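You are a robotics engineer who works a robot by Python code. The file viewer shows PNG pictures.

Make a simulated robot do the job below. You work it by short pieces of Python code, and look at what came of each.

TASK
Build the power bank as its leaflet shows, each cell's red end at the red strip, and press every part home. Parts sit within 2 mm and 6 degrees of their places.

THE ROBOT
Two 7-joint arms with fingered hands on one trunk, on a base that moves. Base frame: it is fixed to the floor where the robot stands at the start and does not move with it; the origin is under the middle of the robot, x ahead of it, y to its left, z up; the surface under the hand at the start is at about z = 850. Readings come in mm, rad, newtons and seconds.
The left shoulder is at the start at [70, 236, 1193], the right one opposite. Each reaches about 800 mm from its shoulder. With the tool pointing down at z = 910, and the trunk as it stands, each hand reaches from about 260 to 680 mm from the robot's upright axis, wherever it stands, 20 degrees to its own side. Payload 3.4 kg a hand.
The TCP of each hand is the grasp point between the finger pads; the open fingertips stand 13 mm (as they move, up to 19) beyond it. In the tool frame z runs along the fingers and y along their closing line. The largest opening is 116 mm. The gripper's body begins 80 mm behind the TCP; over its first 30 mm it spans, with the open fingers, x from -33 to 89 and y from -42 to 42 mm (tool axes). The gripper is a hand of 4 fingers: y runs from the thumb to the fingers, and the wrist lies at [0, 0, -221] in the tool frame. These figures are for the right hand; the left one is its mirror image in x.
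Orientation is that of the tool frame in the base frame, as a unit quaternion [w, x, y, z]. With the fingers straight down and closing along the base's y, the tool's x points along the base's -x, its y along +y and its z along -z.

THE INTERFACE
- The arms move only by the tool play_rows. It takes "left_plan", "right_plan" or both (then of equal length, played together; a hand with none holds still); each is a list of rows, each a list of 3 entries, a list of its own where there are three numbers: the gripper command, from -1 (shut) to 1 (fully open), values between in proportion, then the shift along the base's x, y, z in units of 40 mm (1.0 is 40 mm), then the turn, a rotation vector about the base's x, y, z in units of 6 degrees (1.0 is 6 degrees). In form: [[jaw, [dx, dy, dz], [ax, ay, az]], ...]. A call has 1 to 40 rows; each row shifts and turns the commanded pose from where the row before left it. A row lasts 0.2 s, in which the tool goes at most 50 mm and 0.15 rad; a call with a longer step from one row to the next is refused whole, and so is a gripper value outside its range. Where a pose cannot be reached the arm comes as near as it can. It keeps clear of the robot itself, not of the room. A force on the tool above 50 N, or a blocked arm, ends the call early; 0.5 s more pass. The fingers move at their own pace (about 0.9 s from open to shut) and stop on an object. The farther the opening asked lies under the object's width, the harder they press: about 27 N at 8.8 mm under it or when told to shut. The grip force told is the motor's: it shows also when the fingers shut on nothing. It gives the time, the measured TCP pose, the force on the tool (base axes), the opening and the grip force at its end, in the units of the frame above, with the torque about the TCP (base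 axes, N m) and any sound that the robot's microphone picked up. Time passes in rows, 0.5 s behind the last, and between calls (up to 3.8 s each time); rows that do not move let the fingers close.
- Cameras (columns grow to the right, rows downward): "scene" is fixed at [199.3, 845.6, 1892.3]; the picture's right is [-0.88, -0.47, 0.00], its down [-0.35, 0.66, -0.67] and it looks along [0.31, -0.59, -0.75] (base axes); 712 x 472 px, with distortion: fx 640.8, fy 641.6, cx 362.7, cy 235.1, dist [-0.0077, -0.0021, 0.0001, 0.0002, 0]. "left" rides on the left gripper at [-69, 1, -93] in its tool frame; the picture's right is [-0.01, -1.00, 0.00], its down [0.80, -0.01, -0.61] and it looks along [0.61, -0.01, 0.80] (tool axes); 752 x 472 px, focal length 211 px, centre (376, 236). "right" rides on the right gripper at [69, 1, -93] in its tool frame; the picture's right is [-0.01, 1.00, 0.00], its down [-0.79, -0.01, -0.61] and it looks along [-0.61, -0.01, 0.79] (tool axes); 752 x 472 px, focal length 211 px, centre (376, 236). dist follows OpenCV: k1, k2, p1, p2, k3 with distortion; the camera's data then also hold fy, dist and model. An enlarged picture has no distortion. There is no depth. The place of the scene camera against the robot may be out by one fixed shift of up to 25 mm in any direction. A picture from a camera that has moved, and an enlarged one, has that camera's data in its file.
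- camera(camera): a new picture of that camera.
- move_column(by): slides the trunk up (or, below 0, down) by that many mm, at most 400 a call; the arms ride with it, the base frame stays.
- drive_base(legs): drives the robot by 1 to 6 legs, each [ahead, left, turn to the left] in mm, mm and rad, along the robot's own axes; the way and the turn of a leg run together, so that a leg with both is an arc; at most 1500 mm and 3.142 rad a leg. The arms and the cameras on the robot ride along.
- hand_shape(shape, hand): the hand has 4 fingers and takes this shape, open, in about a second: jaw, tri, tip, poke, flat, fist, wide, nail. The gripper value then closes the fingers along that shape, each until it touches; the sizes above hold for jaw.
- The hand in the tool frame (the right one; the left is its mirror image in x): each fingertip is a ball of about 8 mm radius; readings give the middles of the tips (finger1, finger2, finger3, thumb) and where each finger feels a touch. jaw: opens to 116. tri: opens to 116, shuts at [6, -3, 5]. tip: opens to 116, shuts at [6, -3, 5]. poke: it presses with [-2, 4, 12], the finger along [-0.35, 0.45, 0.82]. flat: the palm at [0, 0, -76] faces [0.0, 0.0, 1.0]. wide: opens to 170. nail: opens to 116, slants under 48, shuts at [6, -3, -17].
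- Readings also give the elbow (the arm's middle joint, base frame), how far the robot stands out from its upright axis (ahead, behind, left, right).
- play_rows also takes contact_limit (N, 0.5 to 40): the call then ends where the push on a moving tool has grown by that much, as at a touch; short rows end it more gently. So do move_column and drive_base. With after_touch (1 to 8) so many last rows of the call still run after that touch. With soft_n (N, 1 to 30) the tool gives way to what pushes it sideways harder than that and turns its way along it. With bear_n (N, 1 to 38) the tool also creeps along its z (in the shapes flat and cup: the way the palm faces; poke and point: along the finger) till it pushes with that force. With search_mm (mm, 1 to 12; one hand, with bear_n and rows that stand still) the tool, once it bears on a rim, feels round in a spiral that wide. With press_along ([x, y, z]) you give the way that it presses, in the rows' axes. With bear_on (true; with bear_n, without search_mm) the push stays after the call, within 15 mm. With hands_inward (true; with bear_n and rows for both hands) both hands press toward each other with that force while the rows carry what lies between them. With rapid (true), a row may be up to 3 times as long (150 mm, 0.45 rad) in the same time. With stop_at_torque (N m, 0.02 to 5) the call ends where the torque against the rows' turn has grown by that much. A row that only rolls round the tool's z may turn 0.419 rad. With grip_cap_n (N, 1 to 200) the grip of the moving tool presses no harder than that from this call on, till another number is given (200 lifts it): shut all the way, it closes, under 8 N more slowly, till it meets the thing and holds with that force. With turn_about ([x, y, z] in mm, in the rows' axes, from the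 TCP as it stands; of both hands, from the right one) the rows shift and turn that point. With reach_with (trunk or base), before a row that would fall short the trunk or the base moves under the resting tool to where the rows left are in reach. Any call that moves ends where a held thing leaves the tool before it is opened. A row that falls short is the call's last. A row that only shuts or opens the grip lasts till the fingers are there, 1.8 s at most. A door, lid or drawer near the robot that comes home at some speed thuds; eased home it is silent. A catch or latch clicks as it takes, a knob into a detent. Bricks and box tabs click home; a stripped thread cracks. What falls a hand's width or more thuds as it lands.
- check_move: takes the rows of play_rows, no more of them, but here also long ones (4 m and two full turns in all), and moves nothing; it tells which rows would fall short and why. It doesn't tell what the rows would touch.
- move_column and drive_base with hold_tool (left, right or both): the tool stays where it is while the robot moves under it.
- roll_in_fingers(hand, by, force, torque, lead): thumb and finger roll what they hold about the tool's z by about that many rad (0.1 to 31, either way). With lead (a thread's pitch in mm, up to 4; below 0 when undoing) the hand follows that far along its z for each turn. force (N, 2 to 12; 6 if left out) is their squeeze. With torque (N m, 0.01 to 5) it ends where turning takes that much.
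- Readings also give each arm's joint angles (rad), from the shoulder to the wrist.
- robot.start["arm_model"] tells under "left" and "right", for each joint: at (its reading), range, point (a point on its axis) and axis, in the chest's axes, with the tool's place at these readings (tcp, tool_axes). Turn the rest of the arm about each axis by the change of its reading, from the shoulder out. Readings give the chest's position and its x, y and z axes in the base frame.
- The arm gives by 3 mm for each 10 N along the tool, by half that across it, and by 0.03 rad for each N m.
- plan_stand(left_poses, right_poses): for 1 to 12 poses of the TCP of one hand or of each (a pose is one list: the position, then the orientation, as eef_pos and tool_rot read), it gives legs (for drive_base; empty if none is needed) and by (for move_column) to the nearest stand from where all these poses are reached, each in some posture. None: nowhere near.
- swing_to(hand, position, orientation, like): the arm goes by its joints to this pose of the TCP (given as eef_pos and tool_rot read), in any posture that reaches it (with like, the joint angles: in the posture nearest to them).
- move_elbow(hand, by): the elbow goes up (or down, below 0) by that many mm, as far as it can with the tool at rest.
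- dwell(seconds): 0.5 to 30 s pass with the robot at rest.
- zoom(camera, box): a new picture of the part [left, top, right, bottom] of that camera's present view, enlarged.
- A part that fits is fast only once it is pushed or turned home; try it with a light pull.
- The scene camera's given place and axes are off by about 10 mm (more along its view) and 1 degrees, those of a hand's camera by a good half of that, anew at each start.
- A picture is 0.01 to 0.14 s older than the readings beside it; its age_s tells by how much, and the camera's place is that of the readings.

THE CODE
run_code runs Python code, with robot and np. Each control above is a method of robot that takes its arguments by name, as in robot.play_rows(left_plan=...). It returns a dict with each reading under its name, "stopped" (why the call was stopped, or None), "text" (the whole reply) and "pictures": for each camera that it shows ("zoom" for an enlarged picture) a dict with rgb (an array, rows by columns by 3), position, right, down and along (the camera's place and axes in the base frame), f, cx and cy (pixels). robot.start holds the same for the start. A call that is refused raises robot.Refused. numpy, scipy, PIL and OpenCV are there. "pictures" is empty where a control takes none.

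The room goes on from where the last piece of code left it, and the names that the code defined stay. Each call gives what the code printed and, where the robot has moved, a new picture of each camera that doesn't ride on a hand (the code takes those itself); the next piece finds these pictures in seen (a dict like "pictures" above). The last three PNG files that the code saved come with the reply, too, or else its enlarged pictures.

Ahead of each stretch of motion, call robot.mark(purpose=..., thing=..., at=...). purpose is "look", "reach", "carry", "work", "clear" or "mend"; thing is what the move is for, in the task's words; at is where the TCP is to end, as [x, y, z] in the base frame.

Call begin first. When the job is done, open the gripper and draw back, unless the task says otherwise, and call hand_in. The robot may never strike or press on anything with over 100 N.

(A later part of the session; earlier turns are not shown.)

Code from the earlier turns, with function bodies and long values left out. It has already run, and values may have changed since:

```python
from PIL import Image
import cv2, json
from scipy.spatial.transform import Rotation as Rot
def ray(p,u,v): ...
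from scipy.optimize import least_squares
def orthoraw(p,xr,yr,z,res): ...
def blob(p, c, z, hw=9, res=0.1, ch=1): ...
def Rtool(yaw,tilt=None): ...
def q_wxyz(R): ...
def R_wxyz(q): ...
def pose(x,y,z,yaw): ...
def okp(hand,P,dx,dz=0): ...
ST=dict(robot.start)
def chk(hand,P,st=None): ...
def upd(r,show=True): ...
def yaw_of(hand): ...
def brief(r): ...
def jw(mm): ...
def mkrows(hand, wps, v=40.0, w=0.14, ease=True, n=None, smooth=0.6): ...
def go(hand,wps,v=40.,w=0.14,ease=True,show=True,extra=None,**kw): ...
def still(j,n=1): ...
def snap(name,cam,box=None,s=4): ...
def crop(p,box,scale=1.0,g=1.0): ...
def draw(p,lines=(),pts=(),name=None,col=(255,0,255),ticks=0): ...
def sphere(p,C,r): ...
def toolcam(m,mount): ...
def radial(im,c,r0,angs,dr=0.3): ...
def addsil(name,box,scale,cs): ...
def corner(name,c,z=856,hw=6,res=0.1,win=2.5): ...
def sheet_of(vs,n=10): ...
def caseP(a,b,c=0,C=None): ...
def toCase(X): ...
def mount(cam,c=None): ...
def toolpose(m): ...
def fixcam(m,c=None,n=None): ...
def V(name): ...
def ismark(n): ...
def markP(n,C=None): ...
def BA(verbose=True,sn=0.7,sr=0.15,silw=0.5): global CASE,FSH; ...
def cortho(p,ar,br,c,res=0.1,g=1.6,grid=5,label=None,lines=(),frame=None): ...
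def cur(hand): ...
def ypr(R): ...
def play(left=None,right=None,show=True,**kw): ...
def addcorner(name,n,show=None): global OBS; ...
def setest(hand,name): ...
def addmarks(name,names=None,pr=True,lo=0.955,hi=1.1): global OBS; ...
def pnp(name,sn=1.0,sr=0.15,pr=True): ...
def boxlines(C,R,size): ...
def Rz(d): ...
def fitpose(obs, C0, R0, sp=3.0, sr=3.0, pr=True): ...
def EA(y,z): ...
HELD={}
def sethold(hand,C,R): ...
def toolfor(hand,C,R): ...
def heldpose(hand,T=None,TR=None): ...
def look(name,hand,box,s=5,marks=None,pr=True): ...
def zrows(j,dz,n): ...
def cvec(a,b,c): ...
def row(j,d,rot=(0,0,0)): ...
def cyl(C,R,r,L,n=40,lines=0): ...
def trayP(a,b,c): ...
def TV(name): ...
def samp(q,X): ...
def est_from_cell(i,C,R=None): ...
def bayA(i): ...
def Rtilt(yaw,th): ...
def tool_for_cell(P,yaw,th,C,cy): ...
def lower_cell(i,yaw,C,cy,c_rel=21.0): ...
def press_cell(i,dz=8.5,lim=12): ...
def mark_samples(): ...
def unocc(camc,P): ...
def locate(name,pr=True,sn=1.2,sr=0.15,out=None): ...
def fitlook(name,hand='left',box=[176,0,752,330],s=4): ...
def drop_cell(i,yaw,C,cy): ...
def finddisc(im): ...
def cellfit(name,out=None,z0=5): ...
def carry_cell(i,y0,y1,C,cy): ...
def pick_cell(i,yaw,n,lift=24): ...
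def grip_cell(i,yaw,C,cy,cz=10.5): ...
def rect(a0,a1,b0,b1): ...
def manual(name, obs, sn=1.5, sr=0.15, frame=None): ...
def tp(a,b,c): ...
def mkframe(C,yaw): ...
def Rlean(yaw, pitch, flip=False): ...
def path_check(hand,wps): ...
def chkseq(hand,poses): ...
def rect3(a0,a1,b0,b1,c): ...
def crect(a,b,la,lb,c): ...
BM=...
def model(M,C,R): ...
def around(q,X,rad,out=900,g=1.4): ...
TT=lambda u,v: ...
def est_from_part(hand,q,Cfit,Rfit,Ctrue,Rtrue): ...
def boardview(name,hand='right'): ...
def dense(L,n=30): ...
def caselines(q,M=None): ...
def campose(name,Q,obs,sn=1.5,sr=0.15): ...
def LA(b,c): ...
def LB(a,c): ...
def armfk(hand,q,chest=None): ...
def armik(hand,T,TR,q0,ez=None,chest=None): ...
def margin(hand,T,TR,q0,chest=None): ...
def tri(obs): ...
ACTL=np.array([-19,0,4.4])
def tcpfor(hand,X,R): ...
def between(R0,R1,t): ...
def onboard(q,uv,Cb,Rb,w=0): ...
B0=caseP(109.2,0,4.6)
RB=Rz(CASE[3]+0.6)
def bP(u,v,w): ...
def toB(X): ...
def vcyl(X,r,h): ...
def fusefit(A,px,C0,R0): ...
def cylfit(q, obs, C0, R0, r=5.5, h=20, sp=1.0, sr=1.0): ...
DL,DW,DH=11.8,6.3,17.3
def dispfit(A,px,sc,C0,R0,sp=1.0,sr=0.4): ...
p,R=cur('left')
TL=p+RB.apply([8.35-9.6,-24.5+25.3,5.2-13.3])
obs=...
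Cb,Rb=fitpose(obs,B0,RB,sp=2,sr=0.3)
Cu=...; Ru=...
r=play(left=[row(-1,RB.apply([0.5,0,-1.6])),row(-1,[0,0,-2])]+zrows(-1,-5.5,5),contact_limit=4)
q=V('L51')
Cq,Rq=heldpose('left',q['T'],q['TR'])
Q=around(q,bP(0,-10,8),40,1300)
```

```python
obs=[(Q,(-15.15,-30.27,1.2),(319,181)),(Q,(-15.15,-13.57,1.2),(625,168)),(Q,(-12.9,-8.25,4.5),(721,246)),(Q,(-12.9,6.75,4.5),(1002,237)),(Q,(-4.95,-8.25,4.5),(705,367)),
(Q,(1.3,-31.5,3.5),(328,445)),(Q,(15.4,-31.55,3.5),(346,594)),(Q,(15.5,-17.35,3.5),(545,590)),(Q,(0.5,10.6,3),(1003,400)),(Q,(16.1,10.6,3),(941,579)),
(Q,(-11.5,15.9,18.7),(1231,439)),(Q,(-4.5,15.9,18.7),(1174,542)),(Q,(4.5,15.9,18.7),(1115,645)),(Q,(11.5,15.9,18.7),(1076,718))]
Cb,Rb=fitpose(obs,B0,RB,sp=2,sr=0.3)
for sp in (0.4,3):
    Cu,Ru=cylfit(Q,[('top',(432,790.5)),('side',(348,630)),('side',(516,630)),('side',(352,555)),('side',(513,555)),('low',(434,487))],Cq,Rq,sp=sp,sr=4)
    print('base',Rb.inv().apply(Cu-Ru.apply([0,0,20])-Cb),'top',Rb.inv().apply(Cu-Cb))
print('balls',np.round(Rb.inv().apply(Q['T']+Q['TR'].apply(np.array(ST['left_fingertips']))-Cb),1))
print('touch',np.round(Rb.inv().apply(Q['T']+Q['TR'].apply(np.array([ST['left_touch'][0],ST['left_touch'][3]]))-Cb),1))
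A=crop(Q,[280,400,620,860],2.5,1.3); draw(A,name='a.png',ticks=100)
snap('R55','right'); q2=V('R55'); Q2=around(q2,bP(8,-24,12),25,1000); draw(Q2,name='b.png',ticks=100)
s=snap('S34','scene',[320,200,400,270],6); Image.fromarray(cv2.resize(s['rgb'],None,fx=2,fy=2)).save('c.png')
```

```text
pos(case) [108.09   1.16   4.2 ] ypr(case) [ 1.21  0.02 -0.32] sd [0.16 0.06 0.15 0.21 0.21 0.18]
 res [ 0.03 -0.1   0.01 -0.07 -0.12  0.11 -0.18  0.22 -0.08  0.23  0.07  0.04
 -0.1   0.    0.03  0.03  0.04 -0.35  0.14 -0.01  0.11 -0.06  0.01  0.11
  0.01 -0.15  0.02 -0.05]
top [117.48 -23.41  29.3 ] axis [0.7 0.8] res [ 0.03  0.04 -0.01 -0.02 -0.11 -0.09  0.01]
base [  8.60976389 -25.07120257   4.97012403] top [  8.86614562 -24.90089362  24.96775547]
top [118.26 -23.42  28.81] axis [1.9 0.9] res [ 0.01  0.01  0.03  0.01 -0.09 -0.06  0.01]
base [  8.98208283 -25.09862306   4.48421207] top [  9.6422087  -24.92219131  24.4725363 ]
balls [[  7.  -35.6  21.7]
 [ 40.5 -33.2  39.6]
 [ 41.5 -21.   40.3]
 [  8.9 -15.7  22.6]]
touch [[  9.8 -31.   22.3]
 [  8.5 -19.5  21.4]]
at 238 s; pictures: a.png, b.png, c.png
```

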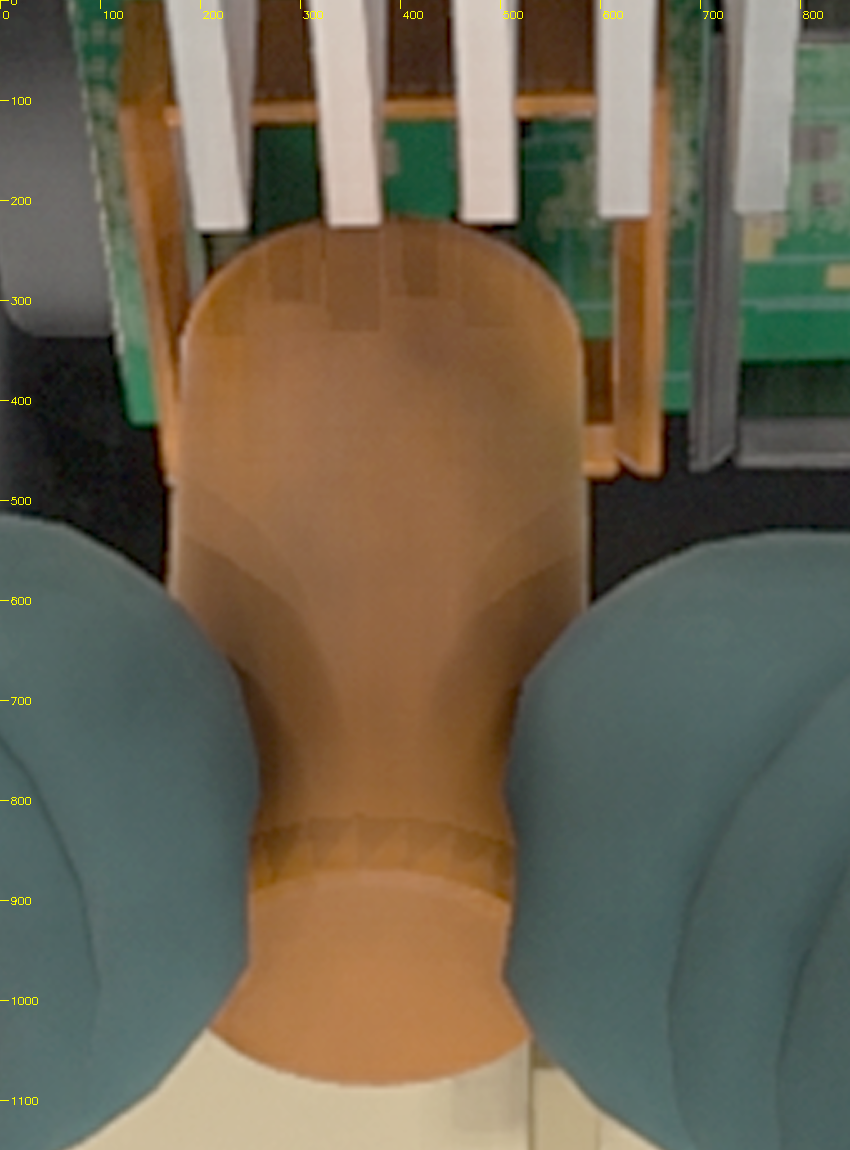

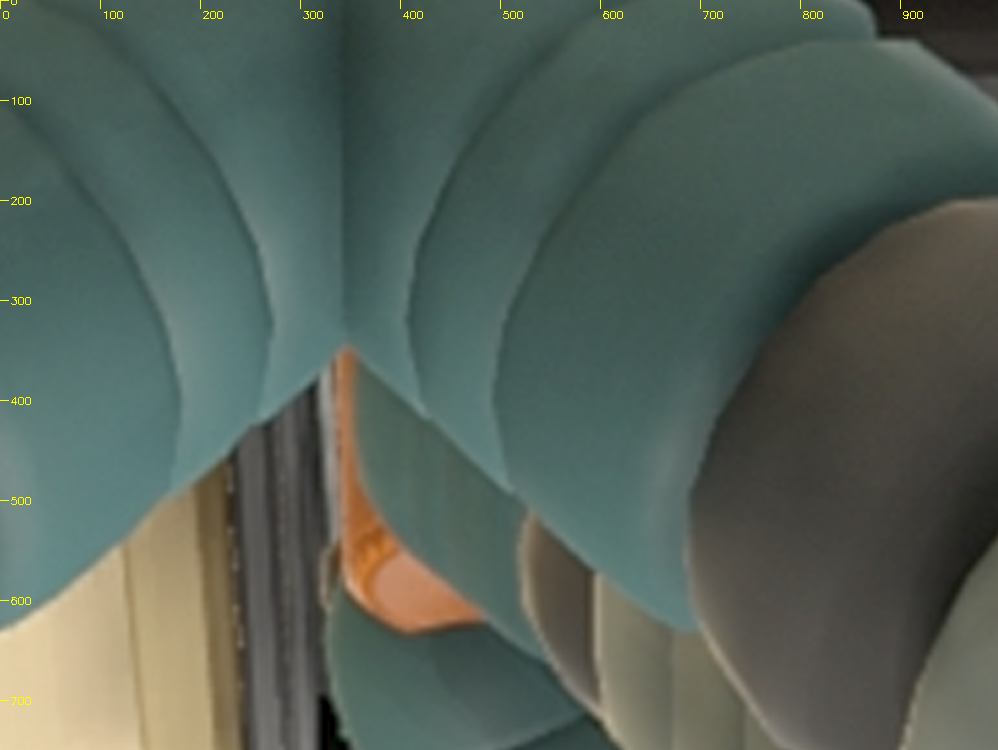

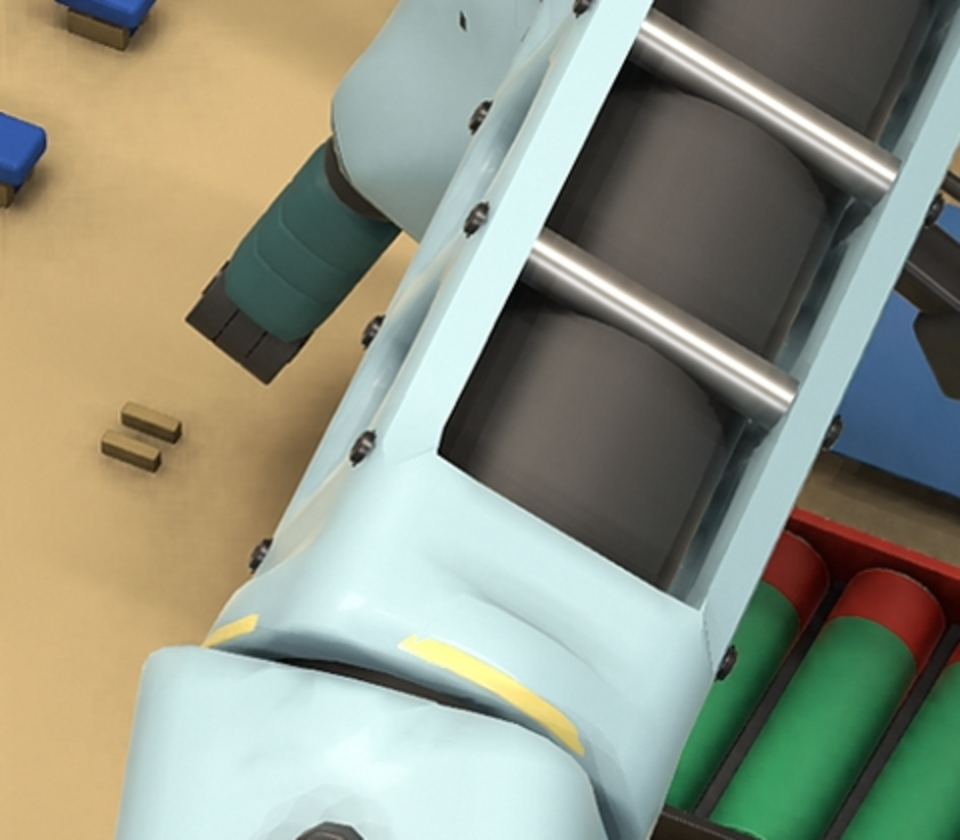

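```python
r=play(left=[row(-1,RB.apply([-1.0,0.4,0.5])),row(-1,RB.apply([-0.5,0.2,-0.8]))]+zrows(-1,-5.5,5),contact_limit=4); print(r.get('heard'),ST['left_fingertips'])
snap('L52','left'); q=V('L52'); Cq,Rq=heldpose('left',q['T'],q['TR'])
Q=around(q,bP(0,-10,8),40,1300); draw(Q,name='a.png',ticks=100)
```

```text
t=239.7 stopped=stopped in row 6 (left hand): the force on the tool changed by as much as was asked; the commanded pose now lies on the row's line, as far along as the tool got
  left pos [642.2, 60.4, 898.7] ypr [179.67  26.85   1.57] F [-0.5, -0.2, 1.1] M [-0.03, 0.0, 0.0] open 4.6 grip 9.7 elbow [477.7, 365.2, 1063.1]
  right pos [639.5, -39.9, 923.8] ypr [ 92.28 -12.05   1.55] F [0.5, 0.3, 0.1] M [0.02, 0.0, 0.01] open 6.6 grip 11.5 elbow [480.0, -323.1, 1036.7]
  * left_touch : [[-17.4, 6.8, 4.8], None, None, [-17.6, -5.0, 3.9]]
  * right_touch : [[18.2, 8.3, 3.5], None, None, [19.3, -5.3, 4.6]]
  * left joints allow a turn about the tool's z of : [6.283, -0.524]
  * stopped in row 6 (left hand) : the force on the tool changed by as much as was asked; the commanded pose now lies on the row's line, as far along as the tool got
  est left [642.2  60.4 898.7] case [129.4 -23.4  37.2] reading in case [129.4 -23.4  37.2]
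None [[-18.8, 11.0, 4.2], [19.0, 6.5, 3.1], [19.0, -6.6, 3.8], [-17.8, -9.0, 3.2]]
at 240 s; pictures: scene, a.png
```

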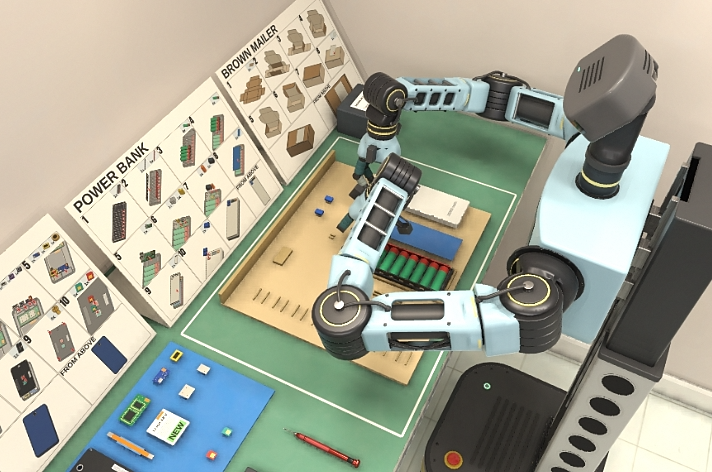

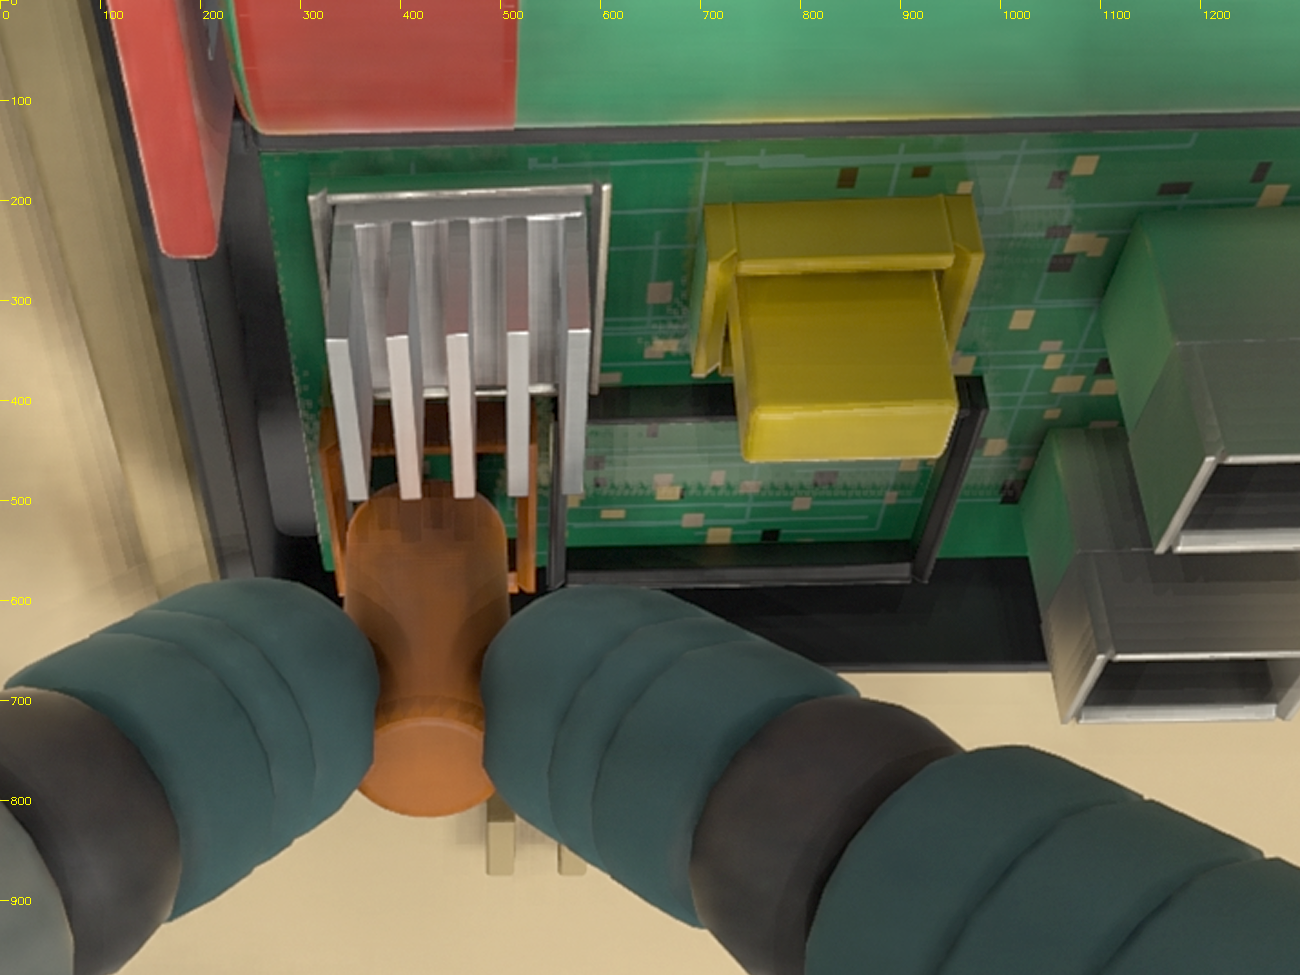

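```python
obs=[(Q,(-15.15,-30.27,1.2),(309,196)),(Q,(-15.15,-13.57,1.2),(612,183)),(Q,(-12.9,-8.25,4.5),(707,262)),(Q,(-12.9,6.75,4.5),(984,252)),(Q,(-4.95,-8.25,4.5),(692,378)),
(Q,(1.3,-31.5,3.5),(320,453)),(Q,(15.4,-31.55,3.5),(337,598)),(Q,(15.5,-17.35,3.5),(535,593)),(Q,(0.5,10.6,3),(989,409)),(Q,(16.1,10.6,3),(928,583)),
(Q,(-11.5,15.9,18.7),(1208,454)),(Q,(-4.5,15.9,18.7),(1154,555)),(Q,(4.5,15.9,18.7),(1098,652)),(Q,(11.5,15.9,18.7),(1061,725))]
Cb,Rb=fitpose(obs,B0,RB,sp=2,sr=0.3)
A=crop(Q,[280,400,620,860],2.5,1.3); draw(A,name='a.png',ticks=100)
def cylfit2(q,obs,C0,R0,r=5.5,h=20,rt=4.65,sp=1.0,sr=1.0,free=False):
    def f(x,d=False):
        R=Rot.from_rotvec(np.radians([x[3],x[4],0]))*R0; C=C0+x[:3]; ax=R.apply([0,0,1]); res=[]
        rr_,hh,rtt=(r+x[5],h+x[6],rt+x[7])
        for k,uv in obs:
            dd=ray(q,*uv); dd=dd/np.linalg.norm(dd); w=C-q['position']
            if k=='side':
                n=np.cross(ax,dd); n/=np.linalg.norm(n); res.append(abs(w@n)-rr_)
            else:
                c,ra=(C-ax*(hh-0.85),rr_-0.85) if k=='low' else ((C,rtt) if k=='flat' else (C-ax*0.85,rr_-0.85))
                s=((c-q['position'])@ax)/(dd@ax); P=q['position']+s*dd-c; e=np.linalg.norm(P)-ra
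                if k!='flat': e=e*abs(dd@ax)/np.hypot(dd@ax,(dd@P)/np.linalg.norm(P))-0.85
                res.append(e)
        if d: return np.array(res)
        return np.r_[np.array(res)/0.08,x[:3]/sp,x[3:5]/sr,x[5:]/(0.5 if free else 1e-3)]
    x=least_squares(f,np.zeros(8),loss='soft_l1').x
    R=Rot.from_rotvec(np.radians([x[3],x[4],0]))*R0; print('top',np.round(toCase(C0+x[:3]),2),'axis',np.round(np.degrees(R.apply([0,0,1])[:2]),1),'size',np.round(x[5:]+[r,h,rt],2),'res',np.round(f(x,1),2)); return C0+x[:3],R
# calibrate the size on the picture where it stood upright on the tray
qq=V('L45'); QQ=around(qq,caseP(268.4,123.1,10),22,900)
cylfit2(QQ,[('flat',(470,363)),('flat',(374,440)),('flat',(566,440)),('far',(468,508)),('side',(351,400)),('side',(582,400)),('side',(354,140)),('side',(567,140)),('low',(461,49))],caseP(267.3,123.8,17),Rot.identity(),sp=0.3,sr=0.05,free=True)
qq=V('L46'); QQ=around(qq,qq['T']+qq['TR'].apply(ACTL),28,1000)
cc,_=cylfit2(QQ,[('flat',(503,371)),('flat',(421,423)),('flat',(586,423)),('far',(503,472)),('side',(406,390)),('side',(600,390)),('side',(411,160)),('side',(588,160)),('low',(500,85))],caseP(267,124,19),Rot.identity(),sp=3,sr=0.05)
print(toCase(cc)-toCase(QQ['T']+QQ['TR'].apply(ACTL)))
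Cu,Ru=cylfit2(Q,[('flat',(430,717)),('far',(430,817)),('side',(345,600)),('side',(511,600)),('side',(347,548)),('side',(507,548)),('low',(427,480))],Cq,Rq,sp=2,sr=10)
print('base',Rb.inv().apply(Cu-Ru.apply([0,0,20])-Cb),'top',Rb.inv().apply(Cu-Cb))
print('balls',np.round(Rb.inv().apply(Q['T']+Q['TR'].apply(np.array(ST['left_fingertips']))-Cb),1))
```

```text
pos(case) [108.92   0.5    4.13] ypr(case) [ 1.13 -0.12 -0.37] sd [0.16 0.06 0.16 0.21 0.21 0.18]
 res [ 0.04 -0.12  0.04 -0.13 -0.1   0.15 -0.19  0.17 -0.08  0.23  0.14  0.07
 -0.14  0.07  0.01  0.    0.1  -0.36  0.1   0.    0.07 -0.14 -0.02  0.14
 -0.   -0.22  0.02  0.03]
top [267.47 123.87  17.26] axis [ 0. -0.] size [ 5.45 20.56  4.51] res [-0.04 -0.03  0.07 -0.02  0.11 -0.09 -0.03  0.02  0.02]
top [268.37 124.28  18.41] axis [ 0. -0.] size [ 5.5  20.    4.65] res [-0.11 -0.03 -0.03 -0.03 -0.02 -0.04 -0.09 -0.06  0.55]
[1.17199437 0.15129857 2.39486369]
top [116.43 -23.46  28.37] axis [-5.4  1.7] size [ 5.5  20.    4.65] res [ 0.01  0.03 -0.    0.   -0.06 -0.07  0.02]
base [  8.91211439 -24.82857092   4.16117101] top [  7.08812768 -24.25913822  24.06968222]
balls [[  4.9 -34.8  20.9]
 [ 38.5 -32.3  38.8]
 [ 39.8 -19.3  37.9]
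 [  6.8 -14.8  21.8]]
at 240 s; pictures: a.png
```

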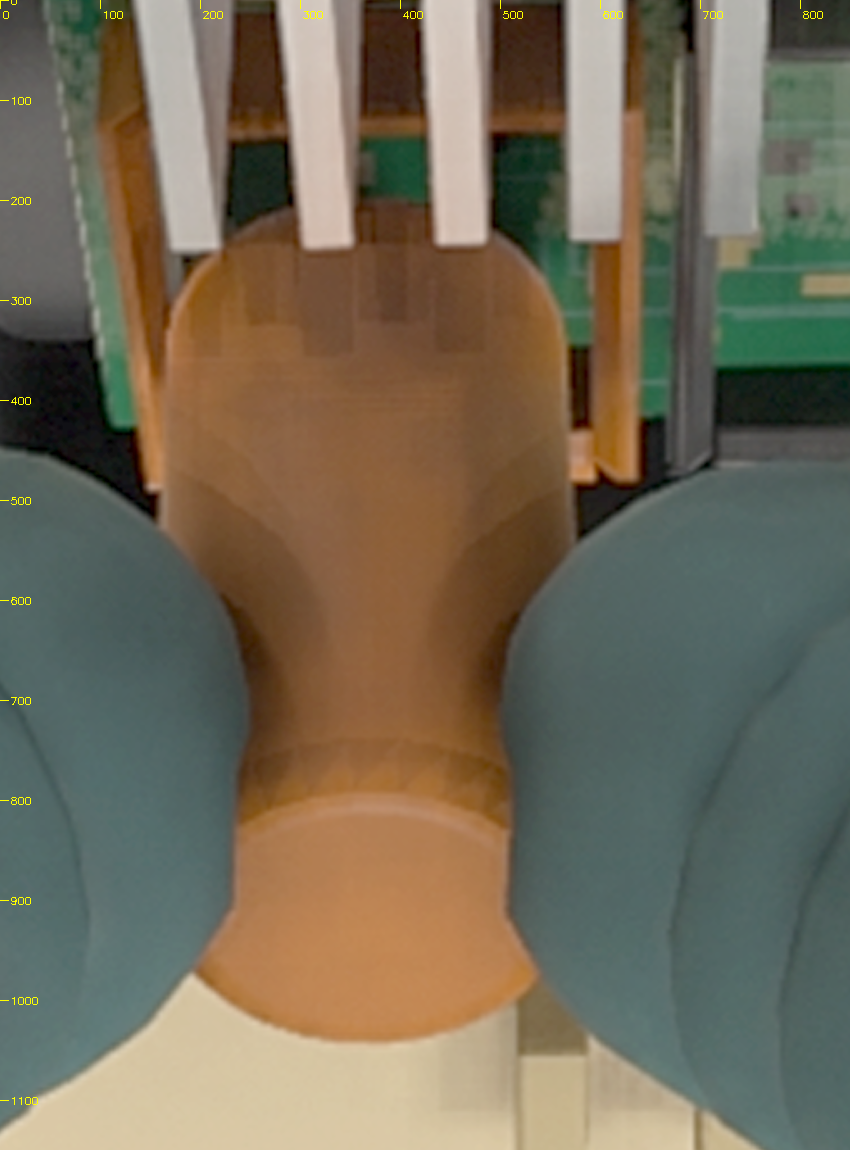

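```python
def btnres(q,obs,C,ax,r,h,rt,rb,ru=0.9):
    res=[]
    for k,uv in obs:
        dd=ray(q,*uv); dd=dd/np.linalg.norm(dd); w=C-q['position']
        if k=='side':
            n=np.cross(ax,dd); n/=np.linalg.norm(n); res.append(abs(w@n)-r)
        else:
            c,ra,ro=(C-ax*(h-rb),r-rb,rb) if k=='low' else ((C,rt,0) if k=='flat' else (C-ax*ru,r-ru,ru))
            s=((c-q['position'])@ax)/(dd@ax); P=q['position']+s*dd-c; e=np.linalg.norm(P)-ra
            res.append(e*abs(dd@ax)/np.hypot(dd@ax,(dd@P)/np.linalg.norm(P))-ro)
    return res
QA=around(V('L45'),caseP(268.4,123.1,10),22,900); oA=[('flat',(470,363)),('flat',(374,440)),('flat',(566,440)),('far',(468,508)),('side',(351,400)),('side',(582,400)),('side',(354,140)),('side',(567,140)),('low',(461,49))]
oB=[('flat',(503,371)),('flat',(421,423)),('flat',(586,423)),('far',(503,472)),('side',(406,390)),('side',(600,390)),('side',(411,160)),('side',(588,160)),('low',(500,85))]
def f(x): return np.r_[btnres(QA,oA,caseP(*x[:3]),np.array([0,0,1.]),5.5,x[6],x[7],x[8]),btnres(QQ,oB,caseP(*x[3:6]),np.array([0,0,1.]),5.5,x[6],x[7],x[8]),(x[8]-0.3)*0.1]
s=least_squares(f,[267,124,17,267,124,18,20,4.6,0.3]); print(np.round(s.x,2),np.round(s.fun,2))
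print(s.x[3:6]-toCase(QQ['T']+QQ['TR'].apply(ACTL)))
BH,BRT,BRB=s.x[6:]
def btnfit(q,obs,C0,R0,sp=1.5,sr=10):
    def g(x):
        R=Rot.from_rotvec(np.radians([x[3],x[4],0]))*R0
        return np.r_[np.array(btnres(q,obs,C0+x[:3],R.apply([0,0,1]),5.5,BH,BRT,BRB))/0.06,x[:3]/sp,x[3:]/sr]
    s=least_squares(g,np.zeros(5)); x=s.x; R=Rot.from_rotvec(np.radians([x[3],x[4],0]))*R0
    print('axis',np.round(np.degrees(R.apply([0,0,1])[:2]),1),'res',np.round(s.fun[:len(obs)]*0.06,2),'sd',np.round(np.sqrt(np.diag(np.linalg.inv(s.jac.T@s.jac))),2)); return C0+x[:3],R
Cu,Ru=btnfit(A,[('flat',(372,792)),('far',(375,1043)),('side',(160,500)),('side',(577,500)),('side',(165,370)),('side',(568,370)),('low',(372,199))],Cq,Rq)
print('base',Rb.inv().apply(Cu-Ru.apply([0,0,BH])-Cb),'top',Rb.inv().apply(Cu-Cb))
```

```text
[268.53 123.93  16.27 268.79 124.3   18.12  20.65   4.61   0.35] [-0.02 -0.08  0.03 -0.03  0.12 -0.06 -0.01  0.06 -0.02 -0.01  0.03  0.03
 -0.01  0.01 -0.01 -0.06 -0.03  0.01  0.01]
[1.59310867 0.1701203  2.10081799]
axis [-7.4  1.7] res [-0.04 -0.09  0.09  0.08  0.04  0.05 -0.07] sd [0.34 0.2  0.24 0.67 0.39]
base [  9.97529763 -24.92813054   3.41352318] top [  7.39062186 -24.28903899  23.89362334]
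at 240 s; pictures: none, as the robot has not moved
```

```python
robot.mark(purpose='mend',thing='button',at=[float(x) for x in cur('left')[0]+[0,0,2]])
foot=Cu-Ru.apply([0,0,BH])
ax=Ru.apply([0,0,1]); Rfoot=Rot.from_rotvec(np.cross([0,0,1],ax)/np.linalg.norm(np.cross([0,0,1],ax))*np.arccos(ax[2]))
HELD['left']=(Q['TR'].inv().apply(foot-Q['T']),Q['TR'].inv()*Rfoot)
est_from_part('left',Q,Cb,Rb,B0,RB); p,R=cur('left')
TL,RL=toolfor('left',bP(8.35,-24.5,5.3),Rot.identity()); print(toB(p),toB(TL),ypr(R),ypr(RL))
r=go('left',[(p+[0,0,2.2],R,None),(TL,RL,None)],v=2.2,w=0.06,ease=False)
snap('L53','left'); q=V('L53'); Cq,Rq=heldpose('left',q['T'],q['TR']); Cq=Cq+Rq.apply([0,0,BH])
Q=around(q,bP(0,-10,8),40,1300); draw(Q,name='a.png',ticks=100)
A=crop(Q,[260,400,600,900],2.5,1.3); draw(A,name='b.png',ticks=100)
```

```text
[ 20.62164694 -24.62604799  32.87993519] [ 22.60594786 -24.95288735  33.19746024] [178.89237181  26.64081907   1.40765486] [1.78894573e+02 1.93454325e+01 1.34186874e-02]
t=240.9 stopped=None
  left pos [646.5, 60.5, 898.6] ypr [179.46  19.81   0.26] F [0.7, 0.1, 0.1] M [0.02, 0.0, -0.01] open 4.2 grip 4.5 elbow [486.3, 353.1, 1066.2]
  right pos [639.5, -39.9, 923.9] ypr [ 92.28 -12.05   1.55] F [0.3, 0.2, -0.2] M [0.01, -0.01, -0.03] open 6.6 grip 12.0 elbow [480.0, -323.1, 1036.7]
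  * left_touch : [[-17.0, 6.3, 5.2], None, None, [-18.0, -4.4, 4.8]]
  * right_touch : [[19.0, 7.2, 3.9], None, None, [19.2, -4.9, 4.2]]
  * left joints allow a turn about the tool's z of : [5.934, -0.349]
  est left [644.9  59.2 899.3] case [132.1 -24.7  37.8] reading in case [133.7 -23.5  37.1]
at 241 s; pictures: scene, a.png, b.png
```

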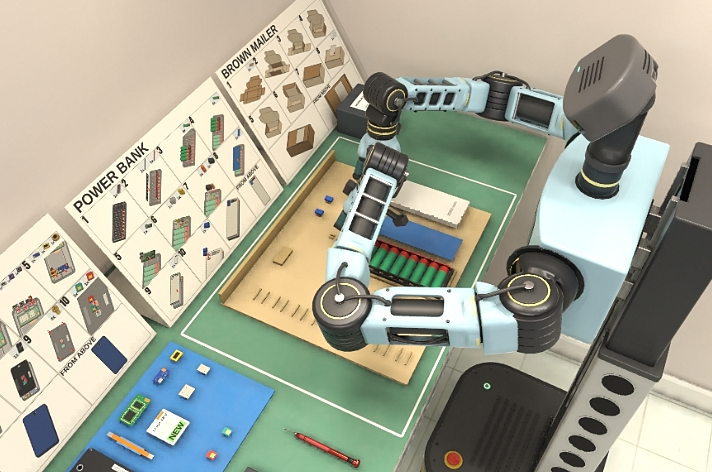

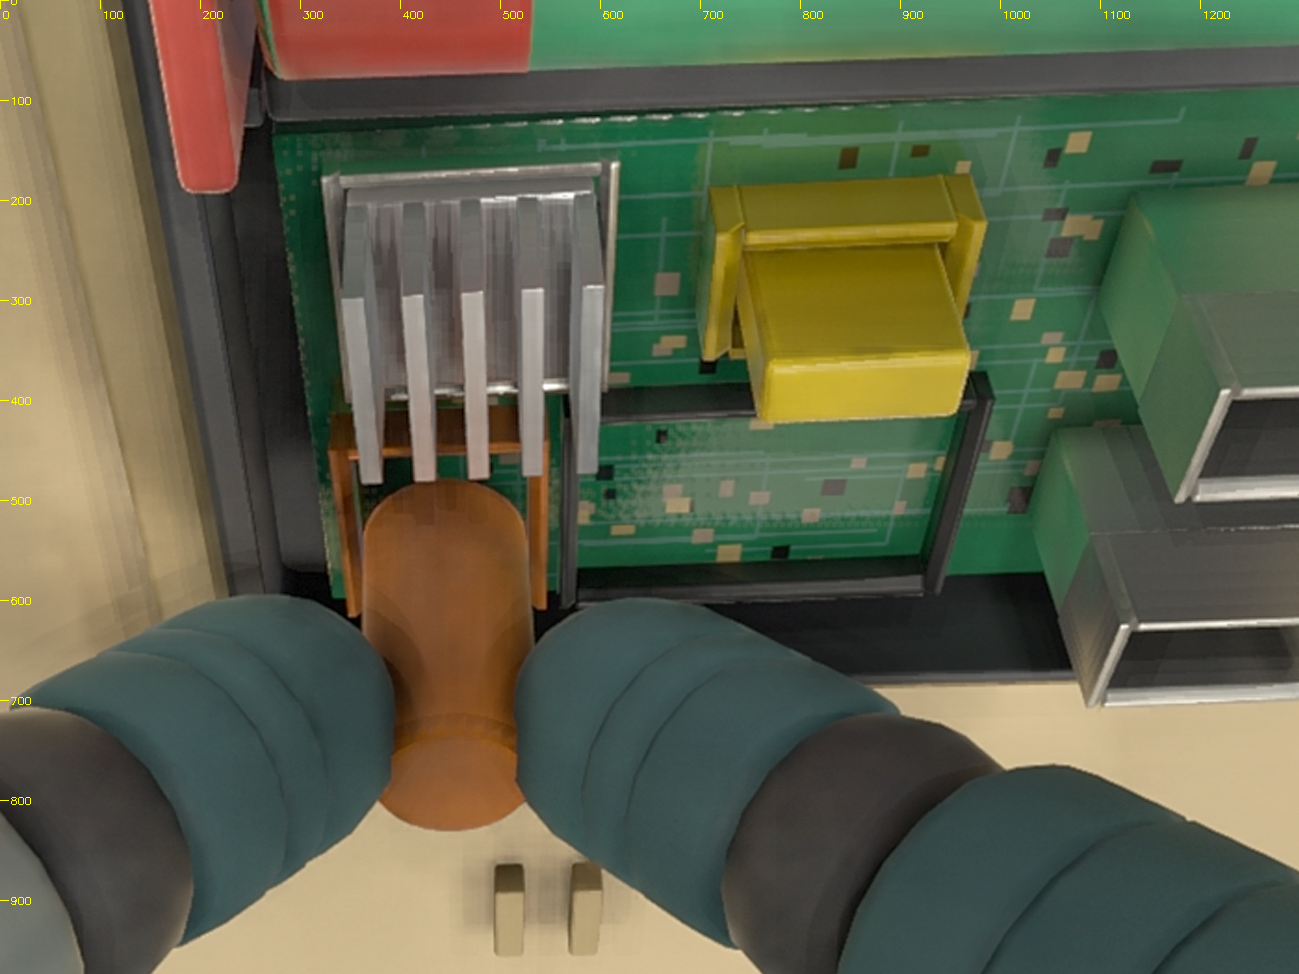

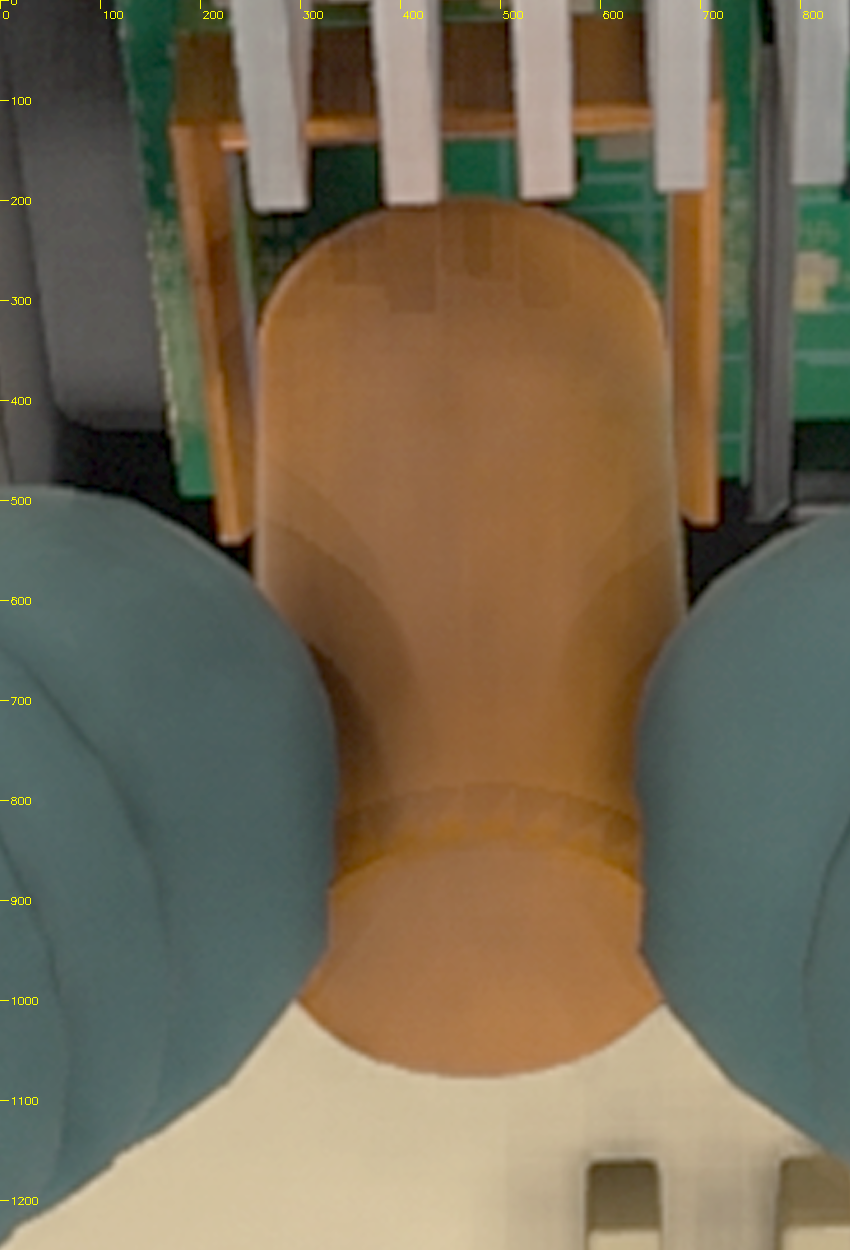

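```python
BP=[(-15.15,-30.27,1.2),(-15.15,-13.57,1.2),(-12.9,-8.25,4.5),(-12.9,6.75,4.5),(-4.95,-8.25,4.5),(1.3,-31.5,3.5),(15.4,-31.55,3.5),(15.5,-17.35,3.5),(0.5,10.6,3),(16.1,10.6,3),(-11.5,15.9,18.7),(-4.5,15.9,18.7),(4.5,15.9,18.7),(11.5,15.9,18.7)]
px=[(321,176),(620,160),(715,231),(987,220),(701,362),(328,451),(347,618),(547,609),(994,400),(940,593),(1222,389),(1174,502),(1121,624),(1087,708)]
Cb,Rb=fitpose([(Q,m,p) for m,p in zip(BP,px)],B0,RB,sp=2,sr=0.3)
Cu,Ru=btnfit(A,[('flat',(482,838)),('far',(482,1078)),('side',(253,540)),('side',(685,540)),('side',(257,370)),('side',(671,370)),('low',(465,197))],Cq,Rq)
print('base',Rb.inv().apply(Cu-Ru.apply([0,0,BH])-Cb),'top',Rb.inv().apply(Cu-Cb))
print('balls',np.round(Rb.inv().apply(Q['T']+Q['TR'].apply(np.array(ST['left_fingertips']))-Cb),1))
```

```text
pos(case) [108.23   1.32   3.62] ypr(case) [ 1.15 -0.03 -0.26] sd [0.14 0.06 0.17 0.22 0.22 0.16]
 res [ 0.04 -0.1   0.08 -0.1  -0.09  0.07 -0.14  0.21 -0.12  0.29  0.01 -0.02
 -0.05  0.11  0.07 -0.01  0.   -0.28  0.07 -0.08  0.03 -0.03  0.02  0.02
 -0.   -0.06  0.08  0.01]
axis [2.8 1. ] res [-0.03 -0.08  0.1   0.09  0.02  0.03 -0.06] sd [0.3  0.16 0.27 0.56 0.41]
base [  7.99925741 -24.25737004   4.58189093] top [  9.04905359 -24.05472541  25.20664191]
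balls [[  6.4 -34.7  22.7]
 [ 42.8 -31.7  35.7]
 [ 42.9 -19.4  35.8]
 [  9.  -11.8  21.9]]
at 241 s; pictures: none, as the robot has not moved
```

```python
robot.mark(purpose='work',thing='button',at=[float(x) for x in cur('left')[0]+[0,0,-4.6]])
r=play(left=[row(-1,RB.apply([0.2,-0.2,-1.3])),row(-1,[0,0,-1.3]),row(-1,RB.apply([-0.4,0,-1.1]))]+zrows(-1,-4,4),contact_limit=4.5); print(r.get('heard'),ST['left_fingertips'])
snap('L54','left'); q=V('L54'); Cq,Rq=heldpose('left',q['T'],q['TR']); Cq=Cq+Rq.apply([0,0,BH])
Q=around(q,bP(0,-10,8),40,1300); draw(Q,name='a.png',ticks=100)
```

```text
t=243.0 stopped=stopped in row 7 (left hand): the force on the tool changed by as much as was asked; the commanded pose now lies on the row's line, as far along as the tool got
  left pos [643.2, 61.1, 893.9] ypr [179.24  19.93   0.33] F [0.6, 0.3, 2.2] M [0.01, 0.06, 0.0] open 4.8 grip 9.3 elbow [487.0, 353.9, 1063.9]
  right pos [639.4, -39.7, 923.9] ypr [ 92.28 -12.05   1.55] F [-0.6, -0.4, -0.1] M [-0.02, -0.02, 0.01] open 6.6 grip 11.8 elbow [480.0, -323.1, 1036.7]
  * left_touch : [[-17.6, 6.0, 4.6], None, None, [-18.0, -5.1, 5.3]]
  * right_touch : [[19.2, 8.4, 3.8], None, None, [19.0, -5.6, 4.0]]
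  * left joints allow a turn about the tool's z of : [5.934, -0.349]
  * stopped in row 7 (left hand) : the force on the tool changed by as much as was asked; the commanded pose now lies on the row's line, as far along as the tool got
  est left [643.2  61.1 893.9] case [130.4 -22.8  32.4] reading in case [130.4 -22.8  32.4]
None [[-18.8, 11.0, 4.2], [19.5, 6.7, 2.9], [18.9, -5.6, 2.8], [-18.3, -9.6, 3.8]]
at 243 s; pictures: scene, a.png
```

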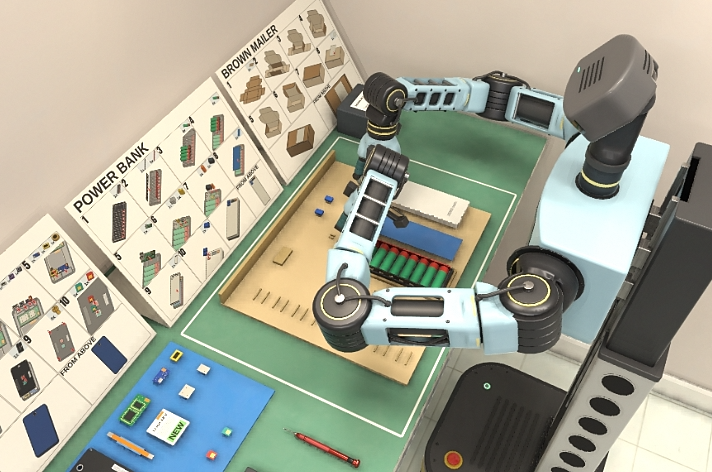

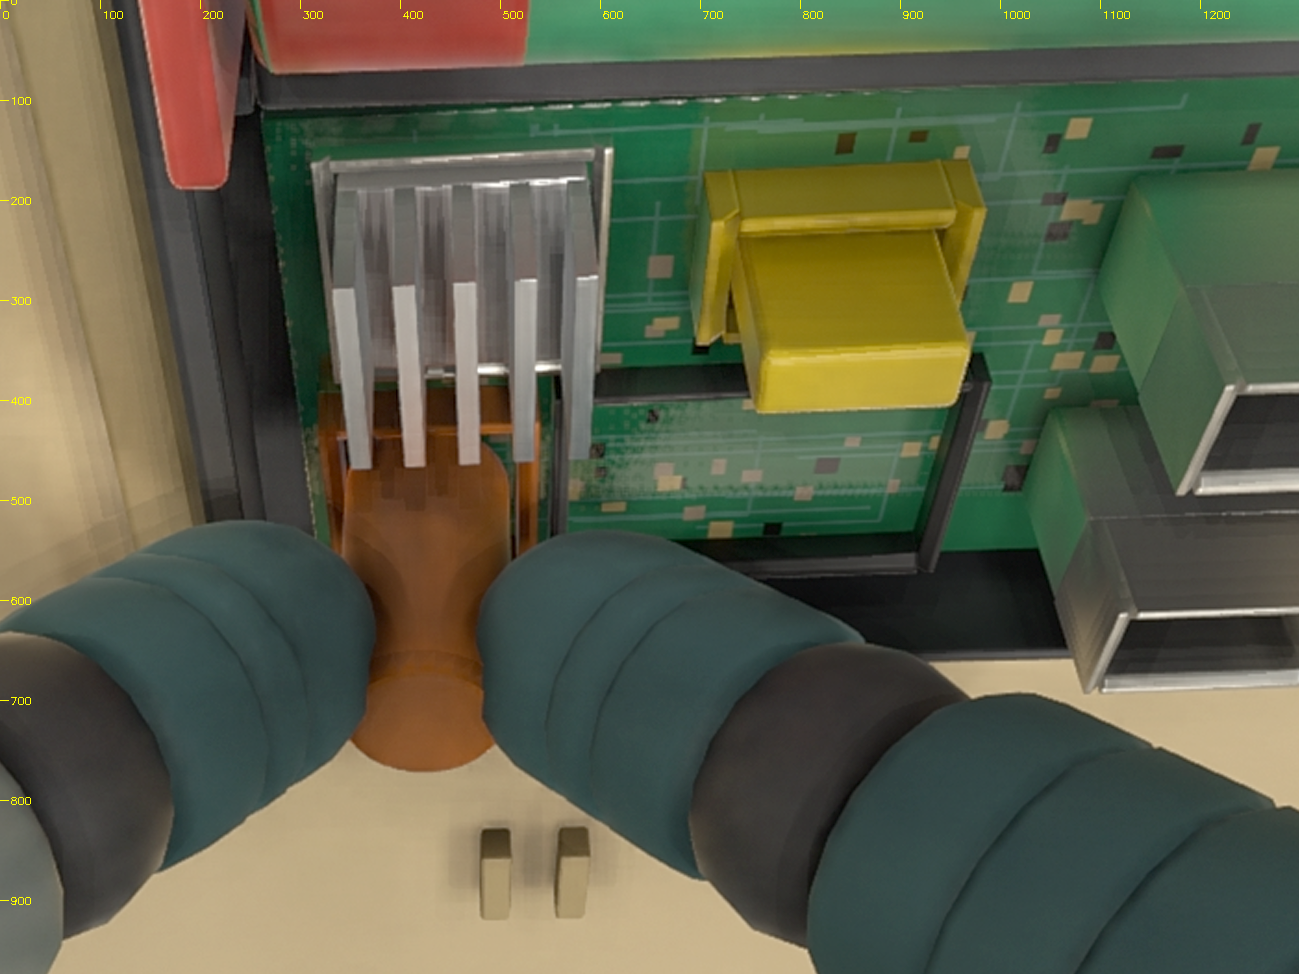

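```python
r=play(left=zrows(-1,-5,5),contact_limit=6); print(r.get('heard'),ST['left_fingertips'])
snap('L55','left'); q=V('L55'); Cq,Rq=heldpose('left',q['T'],q['TR']); Cq=Cq+Rq.apply([0,0,BH])
Q=around(q,bP(0,-10,8),40,1300); draw(Q,name='a.png',ticks=100)
```

```text
t=244.7 stopped=stopped in row 5 (left hand): the force on the tool changed by as much as was asked; the commanded pose now lies on the row's line, as far along as the tool got
  left pos [643.8, 60.5, 894.1] ypr [179.48  19.7    0.38] F [-0.3, -0.2, 0.1] M [0.01, 0.0, 0.0] open 4.6 grip 9.6 elbow [485.9, 352.5, 1060.3]
  right pos [639.3, -39.7, 924.0] ypr [ 92.28 -12.05   1.55] F [-0.3, 0.0, -1.1] M [-0.03, 0.03, -0.03] open 6.6 grip 11.8 elbow [480.0, -323.1, 1036.7]
  * left_touch : [[-17.0, 6.0, 3.4], None, None, [-18.2, -4.4, 5.1]]
  * right_touch : [[19.0, 8.0, 4.3], None, None, [19.4, -4.9, 3.6]]
  * left joints allow a turn about the tool's z of : [5.934, -0.349]
  * heard : snap
  * stopped in row 5 (left hand) : the force on the tool changed by as much as was asked; the commanded pose now lies on the row's line, as far along as the tool got
  est left [643.8  60.5 894.1] case [131.  -23.4  32.6] reading in case [131.  -23.4  32.6]
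snap [[-18.8, 11.0, 4.2], [19.5, 6.7, 2.9], [18.4, -5.9, 4.1], [-18.3, -9.6, 3.8]]
at 245 s; pictures: scene, a.png
```

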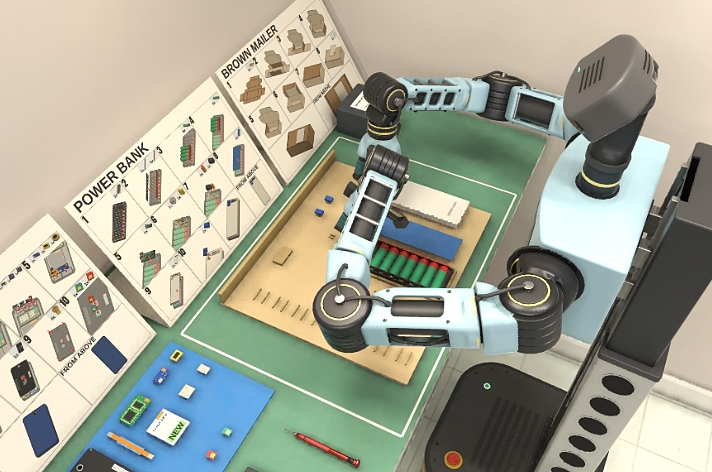

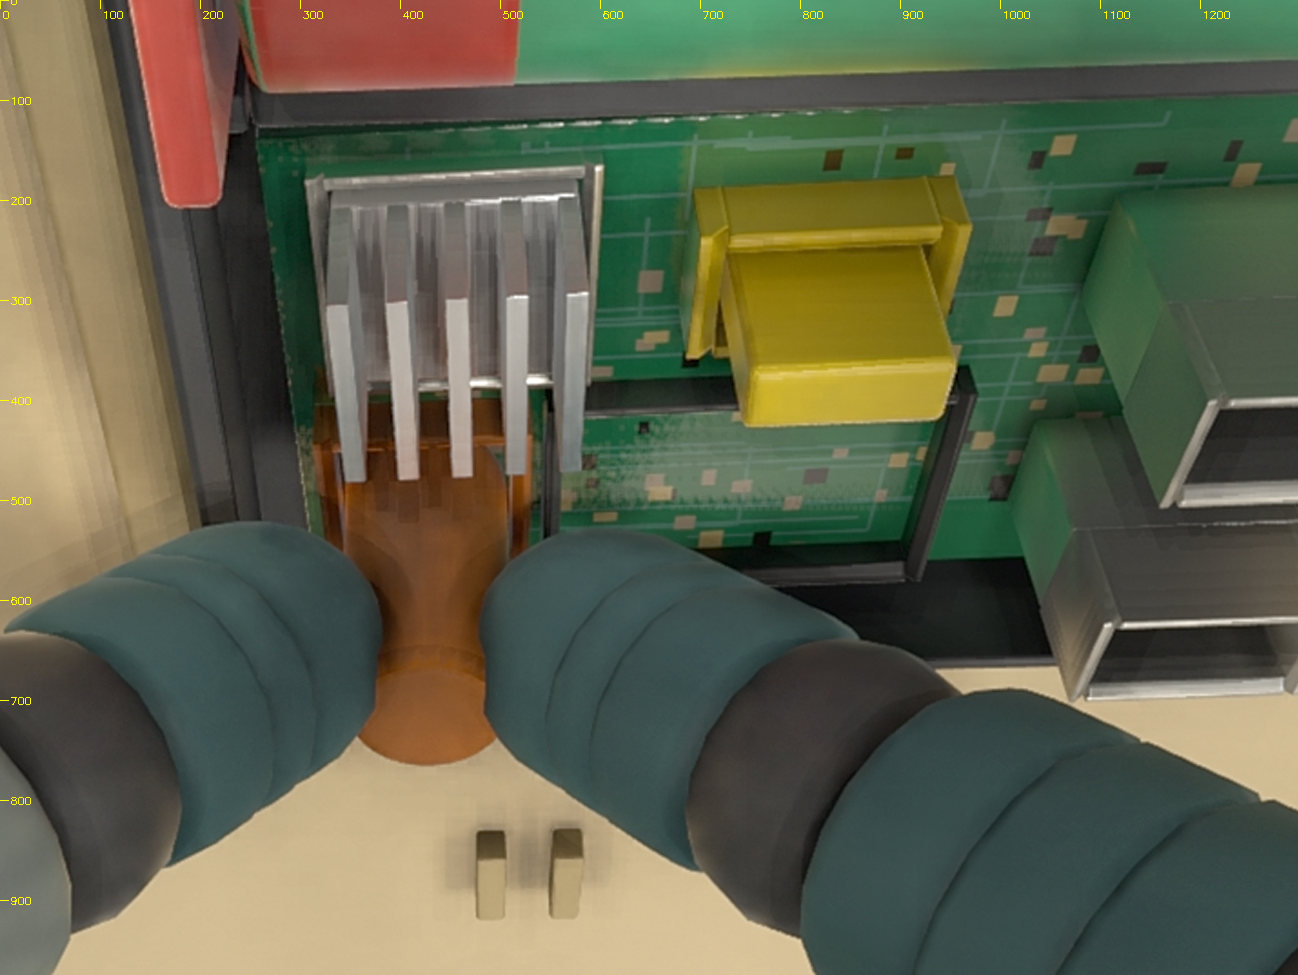

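```python
pl,Rl=cur('left'); pr,Rr=cur('right')
TLp=caseP(20,165,125); RLp=Rtool(125)
print(margin('left',TLp,RLp,np.array(ST['left_joint angles'])))
robot.mark(purpose='clear',thing='button',at=[float(x) for x in TLp])
r=play(left=still(jw(20),1)+zrows(jw(20),6,1)+zrows(jw(21),14,1),show=False); print(r.get('heard'))
pl,Rl=cur('left')
TRr,RR=toolfor('right',bP(8.3,-2.7,DH+17),RB*Rz(90))
robot.mark(purpose='carry',thing='display',at=[float(x) for x in TRr-[0,0,9]])
rl=mkrows('left',[(pl+[-8,12,25],Rl,jw(30)),(TLp,RLp,1.0)],v=35,w=0.14)
rr=still(-1,3)+mkrows('right',[(TRr+[0,-14,17],RR,None),(TRr+[0,0,10],RR,None),(TRr,RR,None)],v=17,w=0.1)
print(len(rl),len(rr))
r=play(left=rl,right=rr); print(r.get('heard'))
snap('L56','left'); snap('R56','right')
q=V('R56'); Cq,Rq=heldpose('right',q['T'],q['TR']); print(toB(Cq))
DM=[rect3(-DL,DL,-DW,DW,0),rect3(-DL,DL,-DW,DW,-DH)]
Q=around(q,bP(3,-8,14),40,1300); draw(Q,model(BM,B0,RB)+model(DM,Cq,Rq),name='a.png',ticks=100)
q2=V('L56'); Q2=around(q2,bP(3,-5,12),45,1100); draw(Q2,name='b.png',ticks=100)
```

```text
(np.float64(0.032), array([ 1.27,  1.11, -0.89,  2.23, -1.42,  1.97,  1.73]), array([ 379.,  482., 1085.]))
None
10 14
t=250.4 stopped=None
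  left pos [527.7, 245.5, 986.1] ypr [ 1.2482e+02 -6.0000e-02 -3.6000e-01] F [0.7, 0.2, -0.5] M [0.0, -0.01, 0.02] open 115.8 grip 0.1 elbow [372.5, 486.3, 1101.3]
  right pos [631.5, 98.3, 904.1] ypr [ 92.28 -12.05   1.55] F [0.1, 0.0, 0.3] M [-0.01, 0.02, 0.0] open 6.6 grip 12.0 elbow [502.6, -212.2, 1044.2]
  * right_touch : [[19.4, 8.3, 3.9], None, None, [19.3, -5.1, 4.3]]
  * left joints allow a turn about the tool's z of : [4.712, -1.222]
  * right joints allow a turn about the tool's z of : [1.92, -4.189]
  est left [526.6 245.1 986.5] case [ 20. 165. 125.] reading in case [ 21.1 165.4 124.6]
  est right [630.7  98.4 905.6] case [119.1  14.9  44.1] reading in case [119.9  14.8  42.6]
None
[ 9.61009223 -1.63763294 35.65721624]
at 250 s; pictures: scene, a.png, b.png
```

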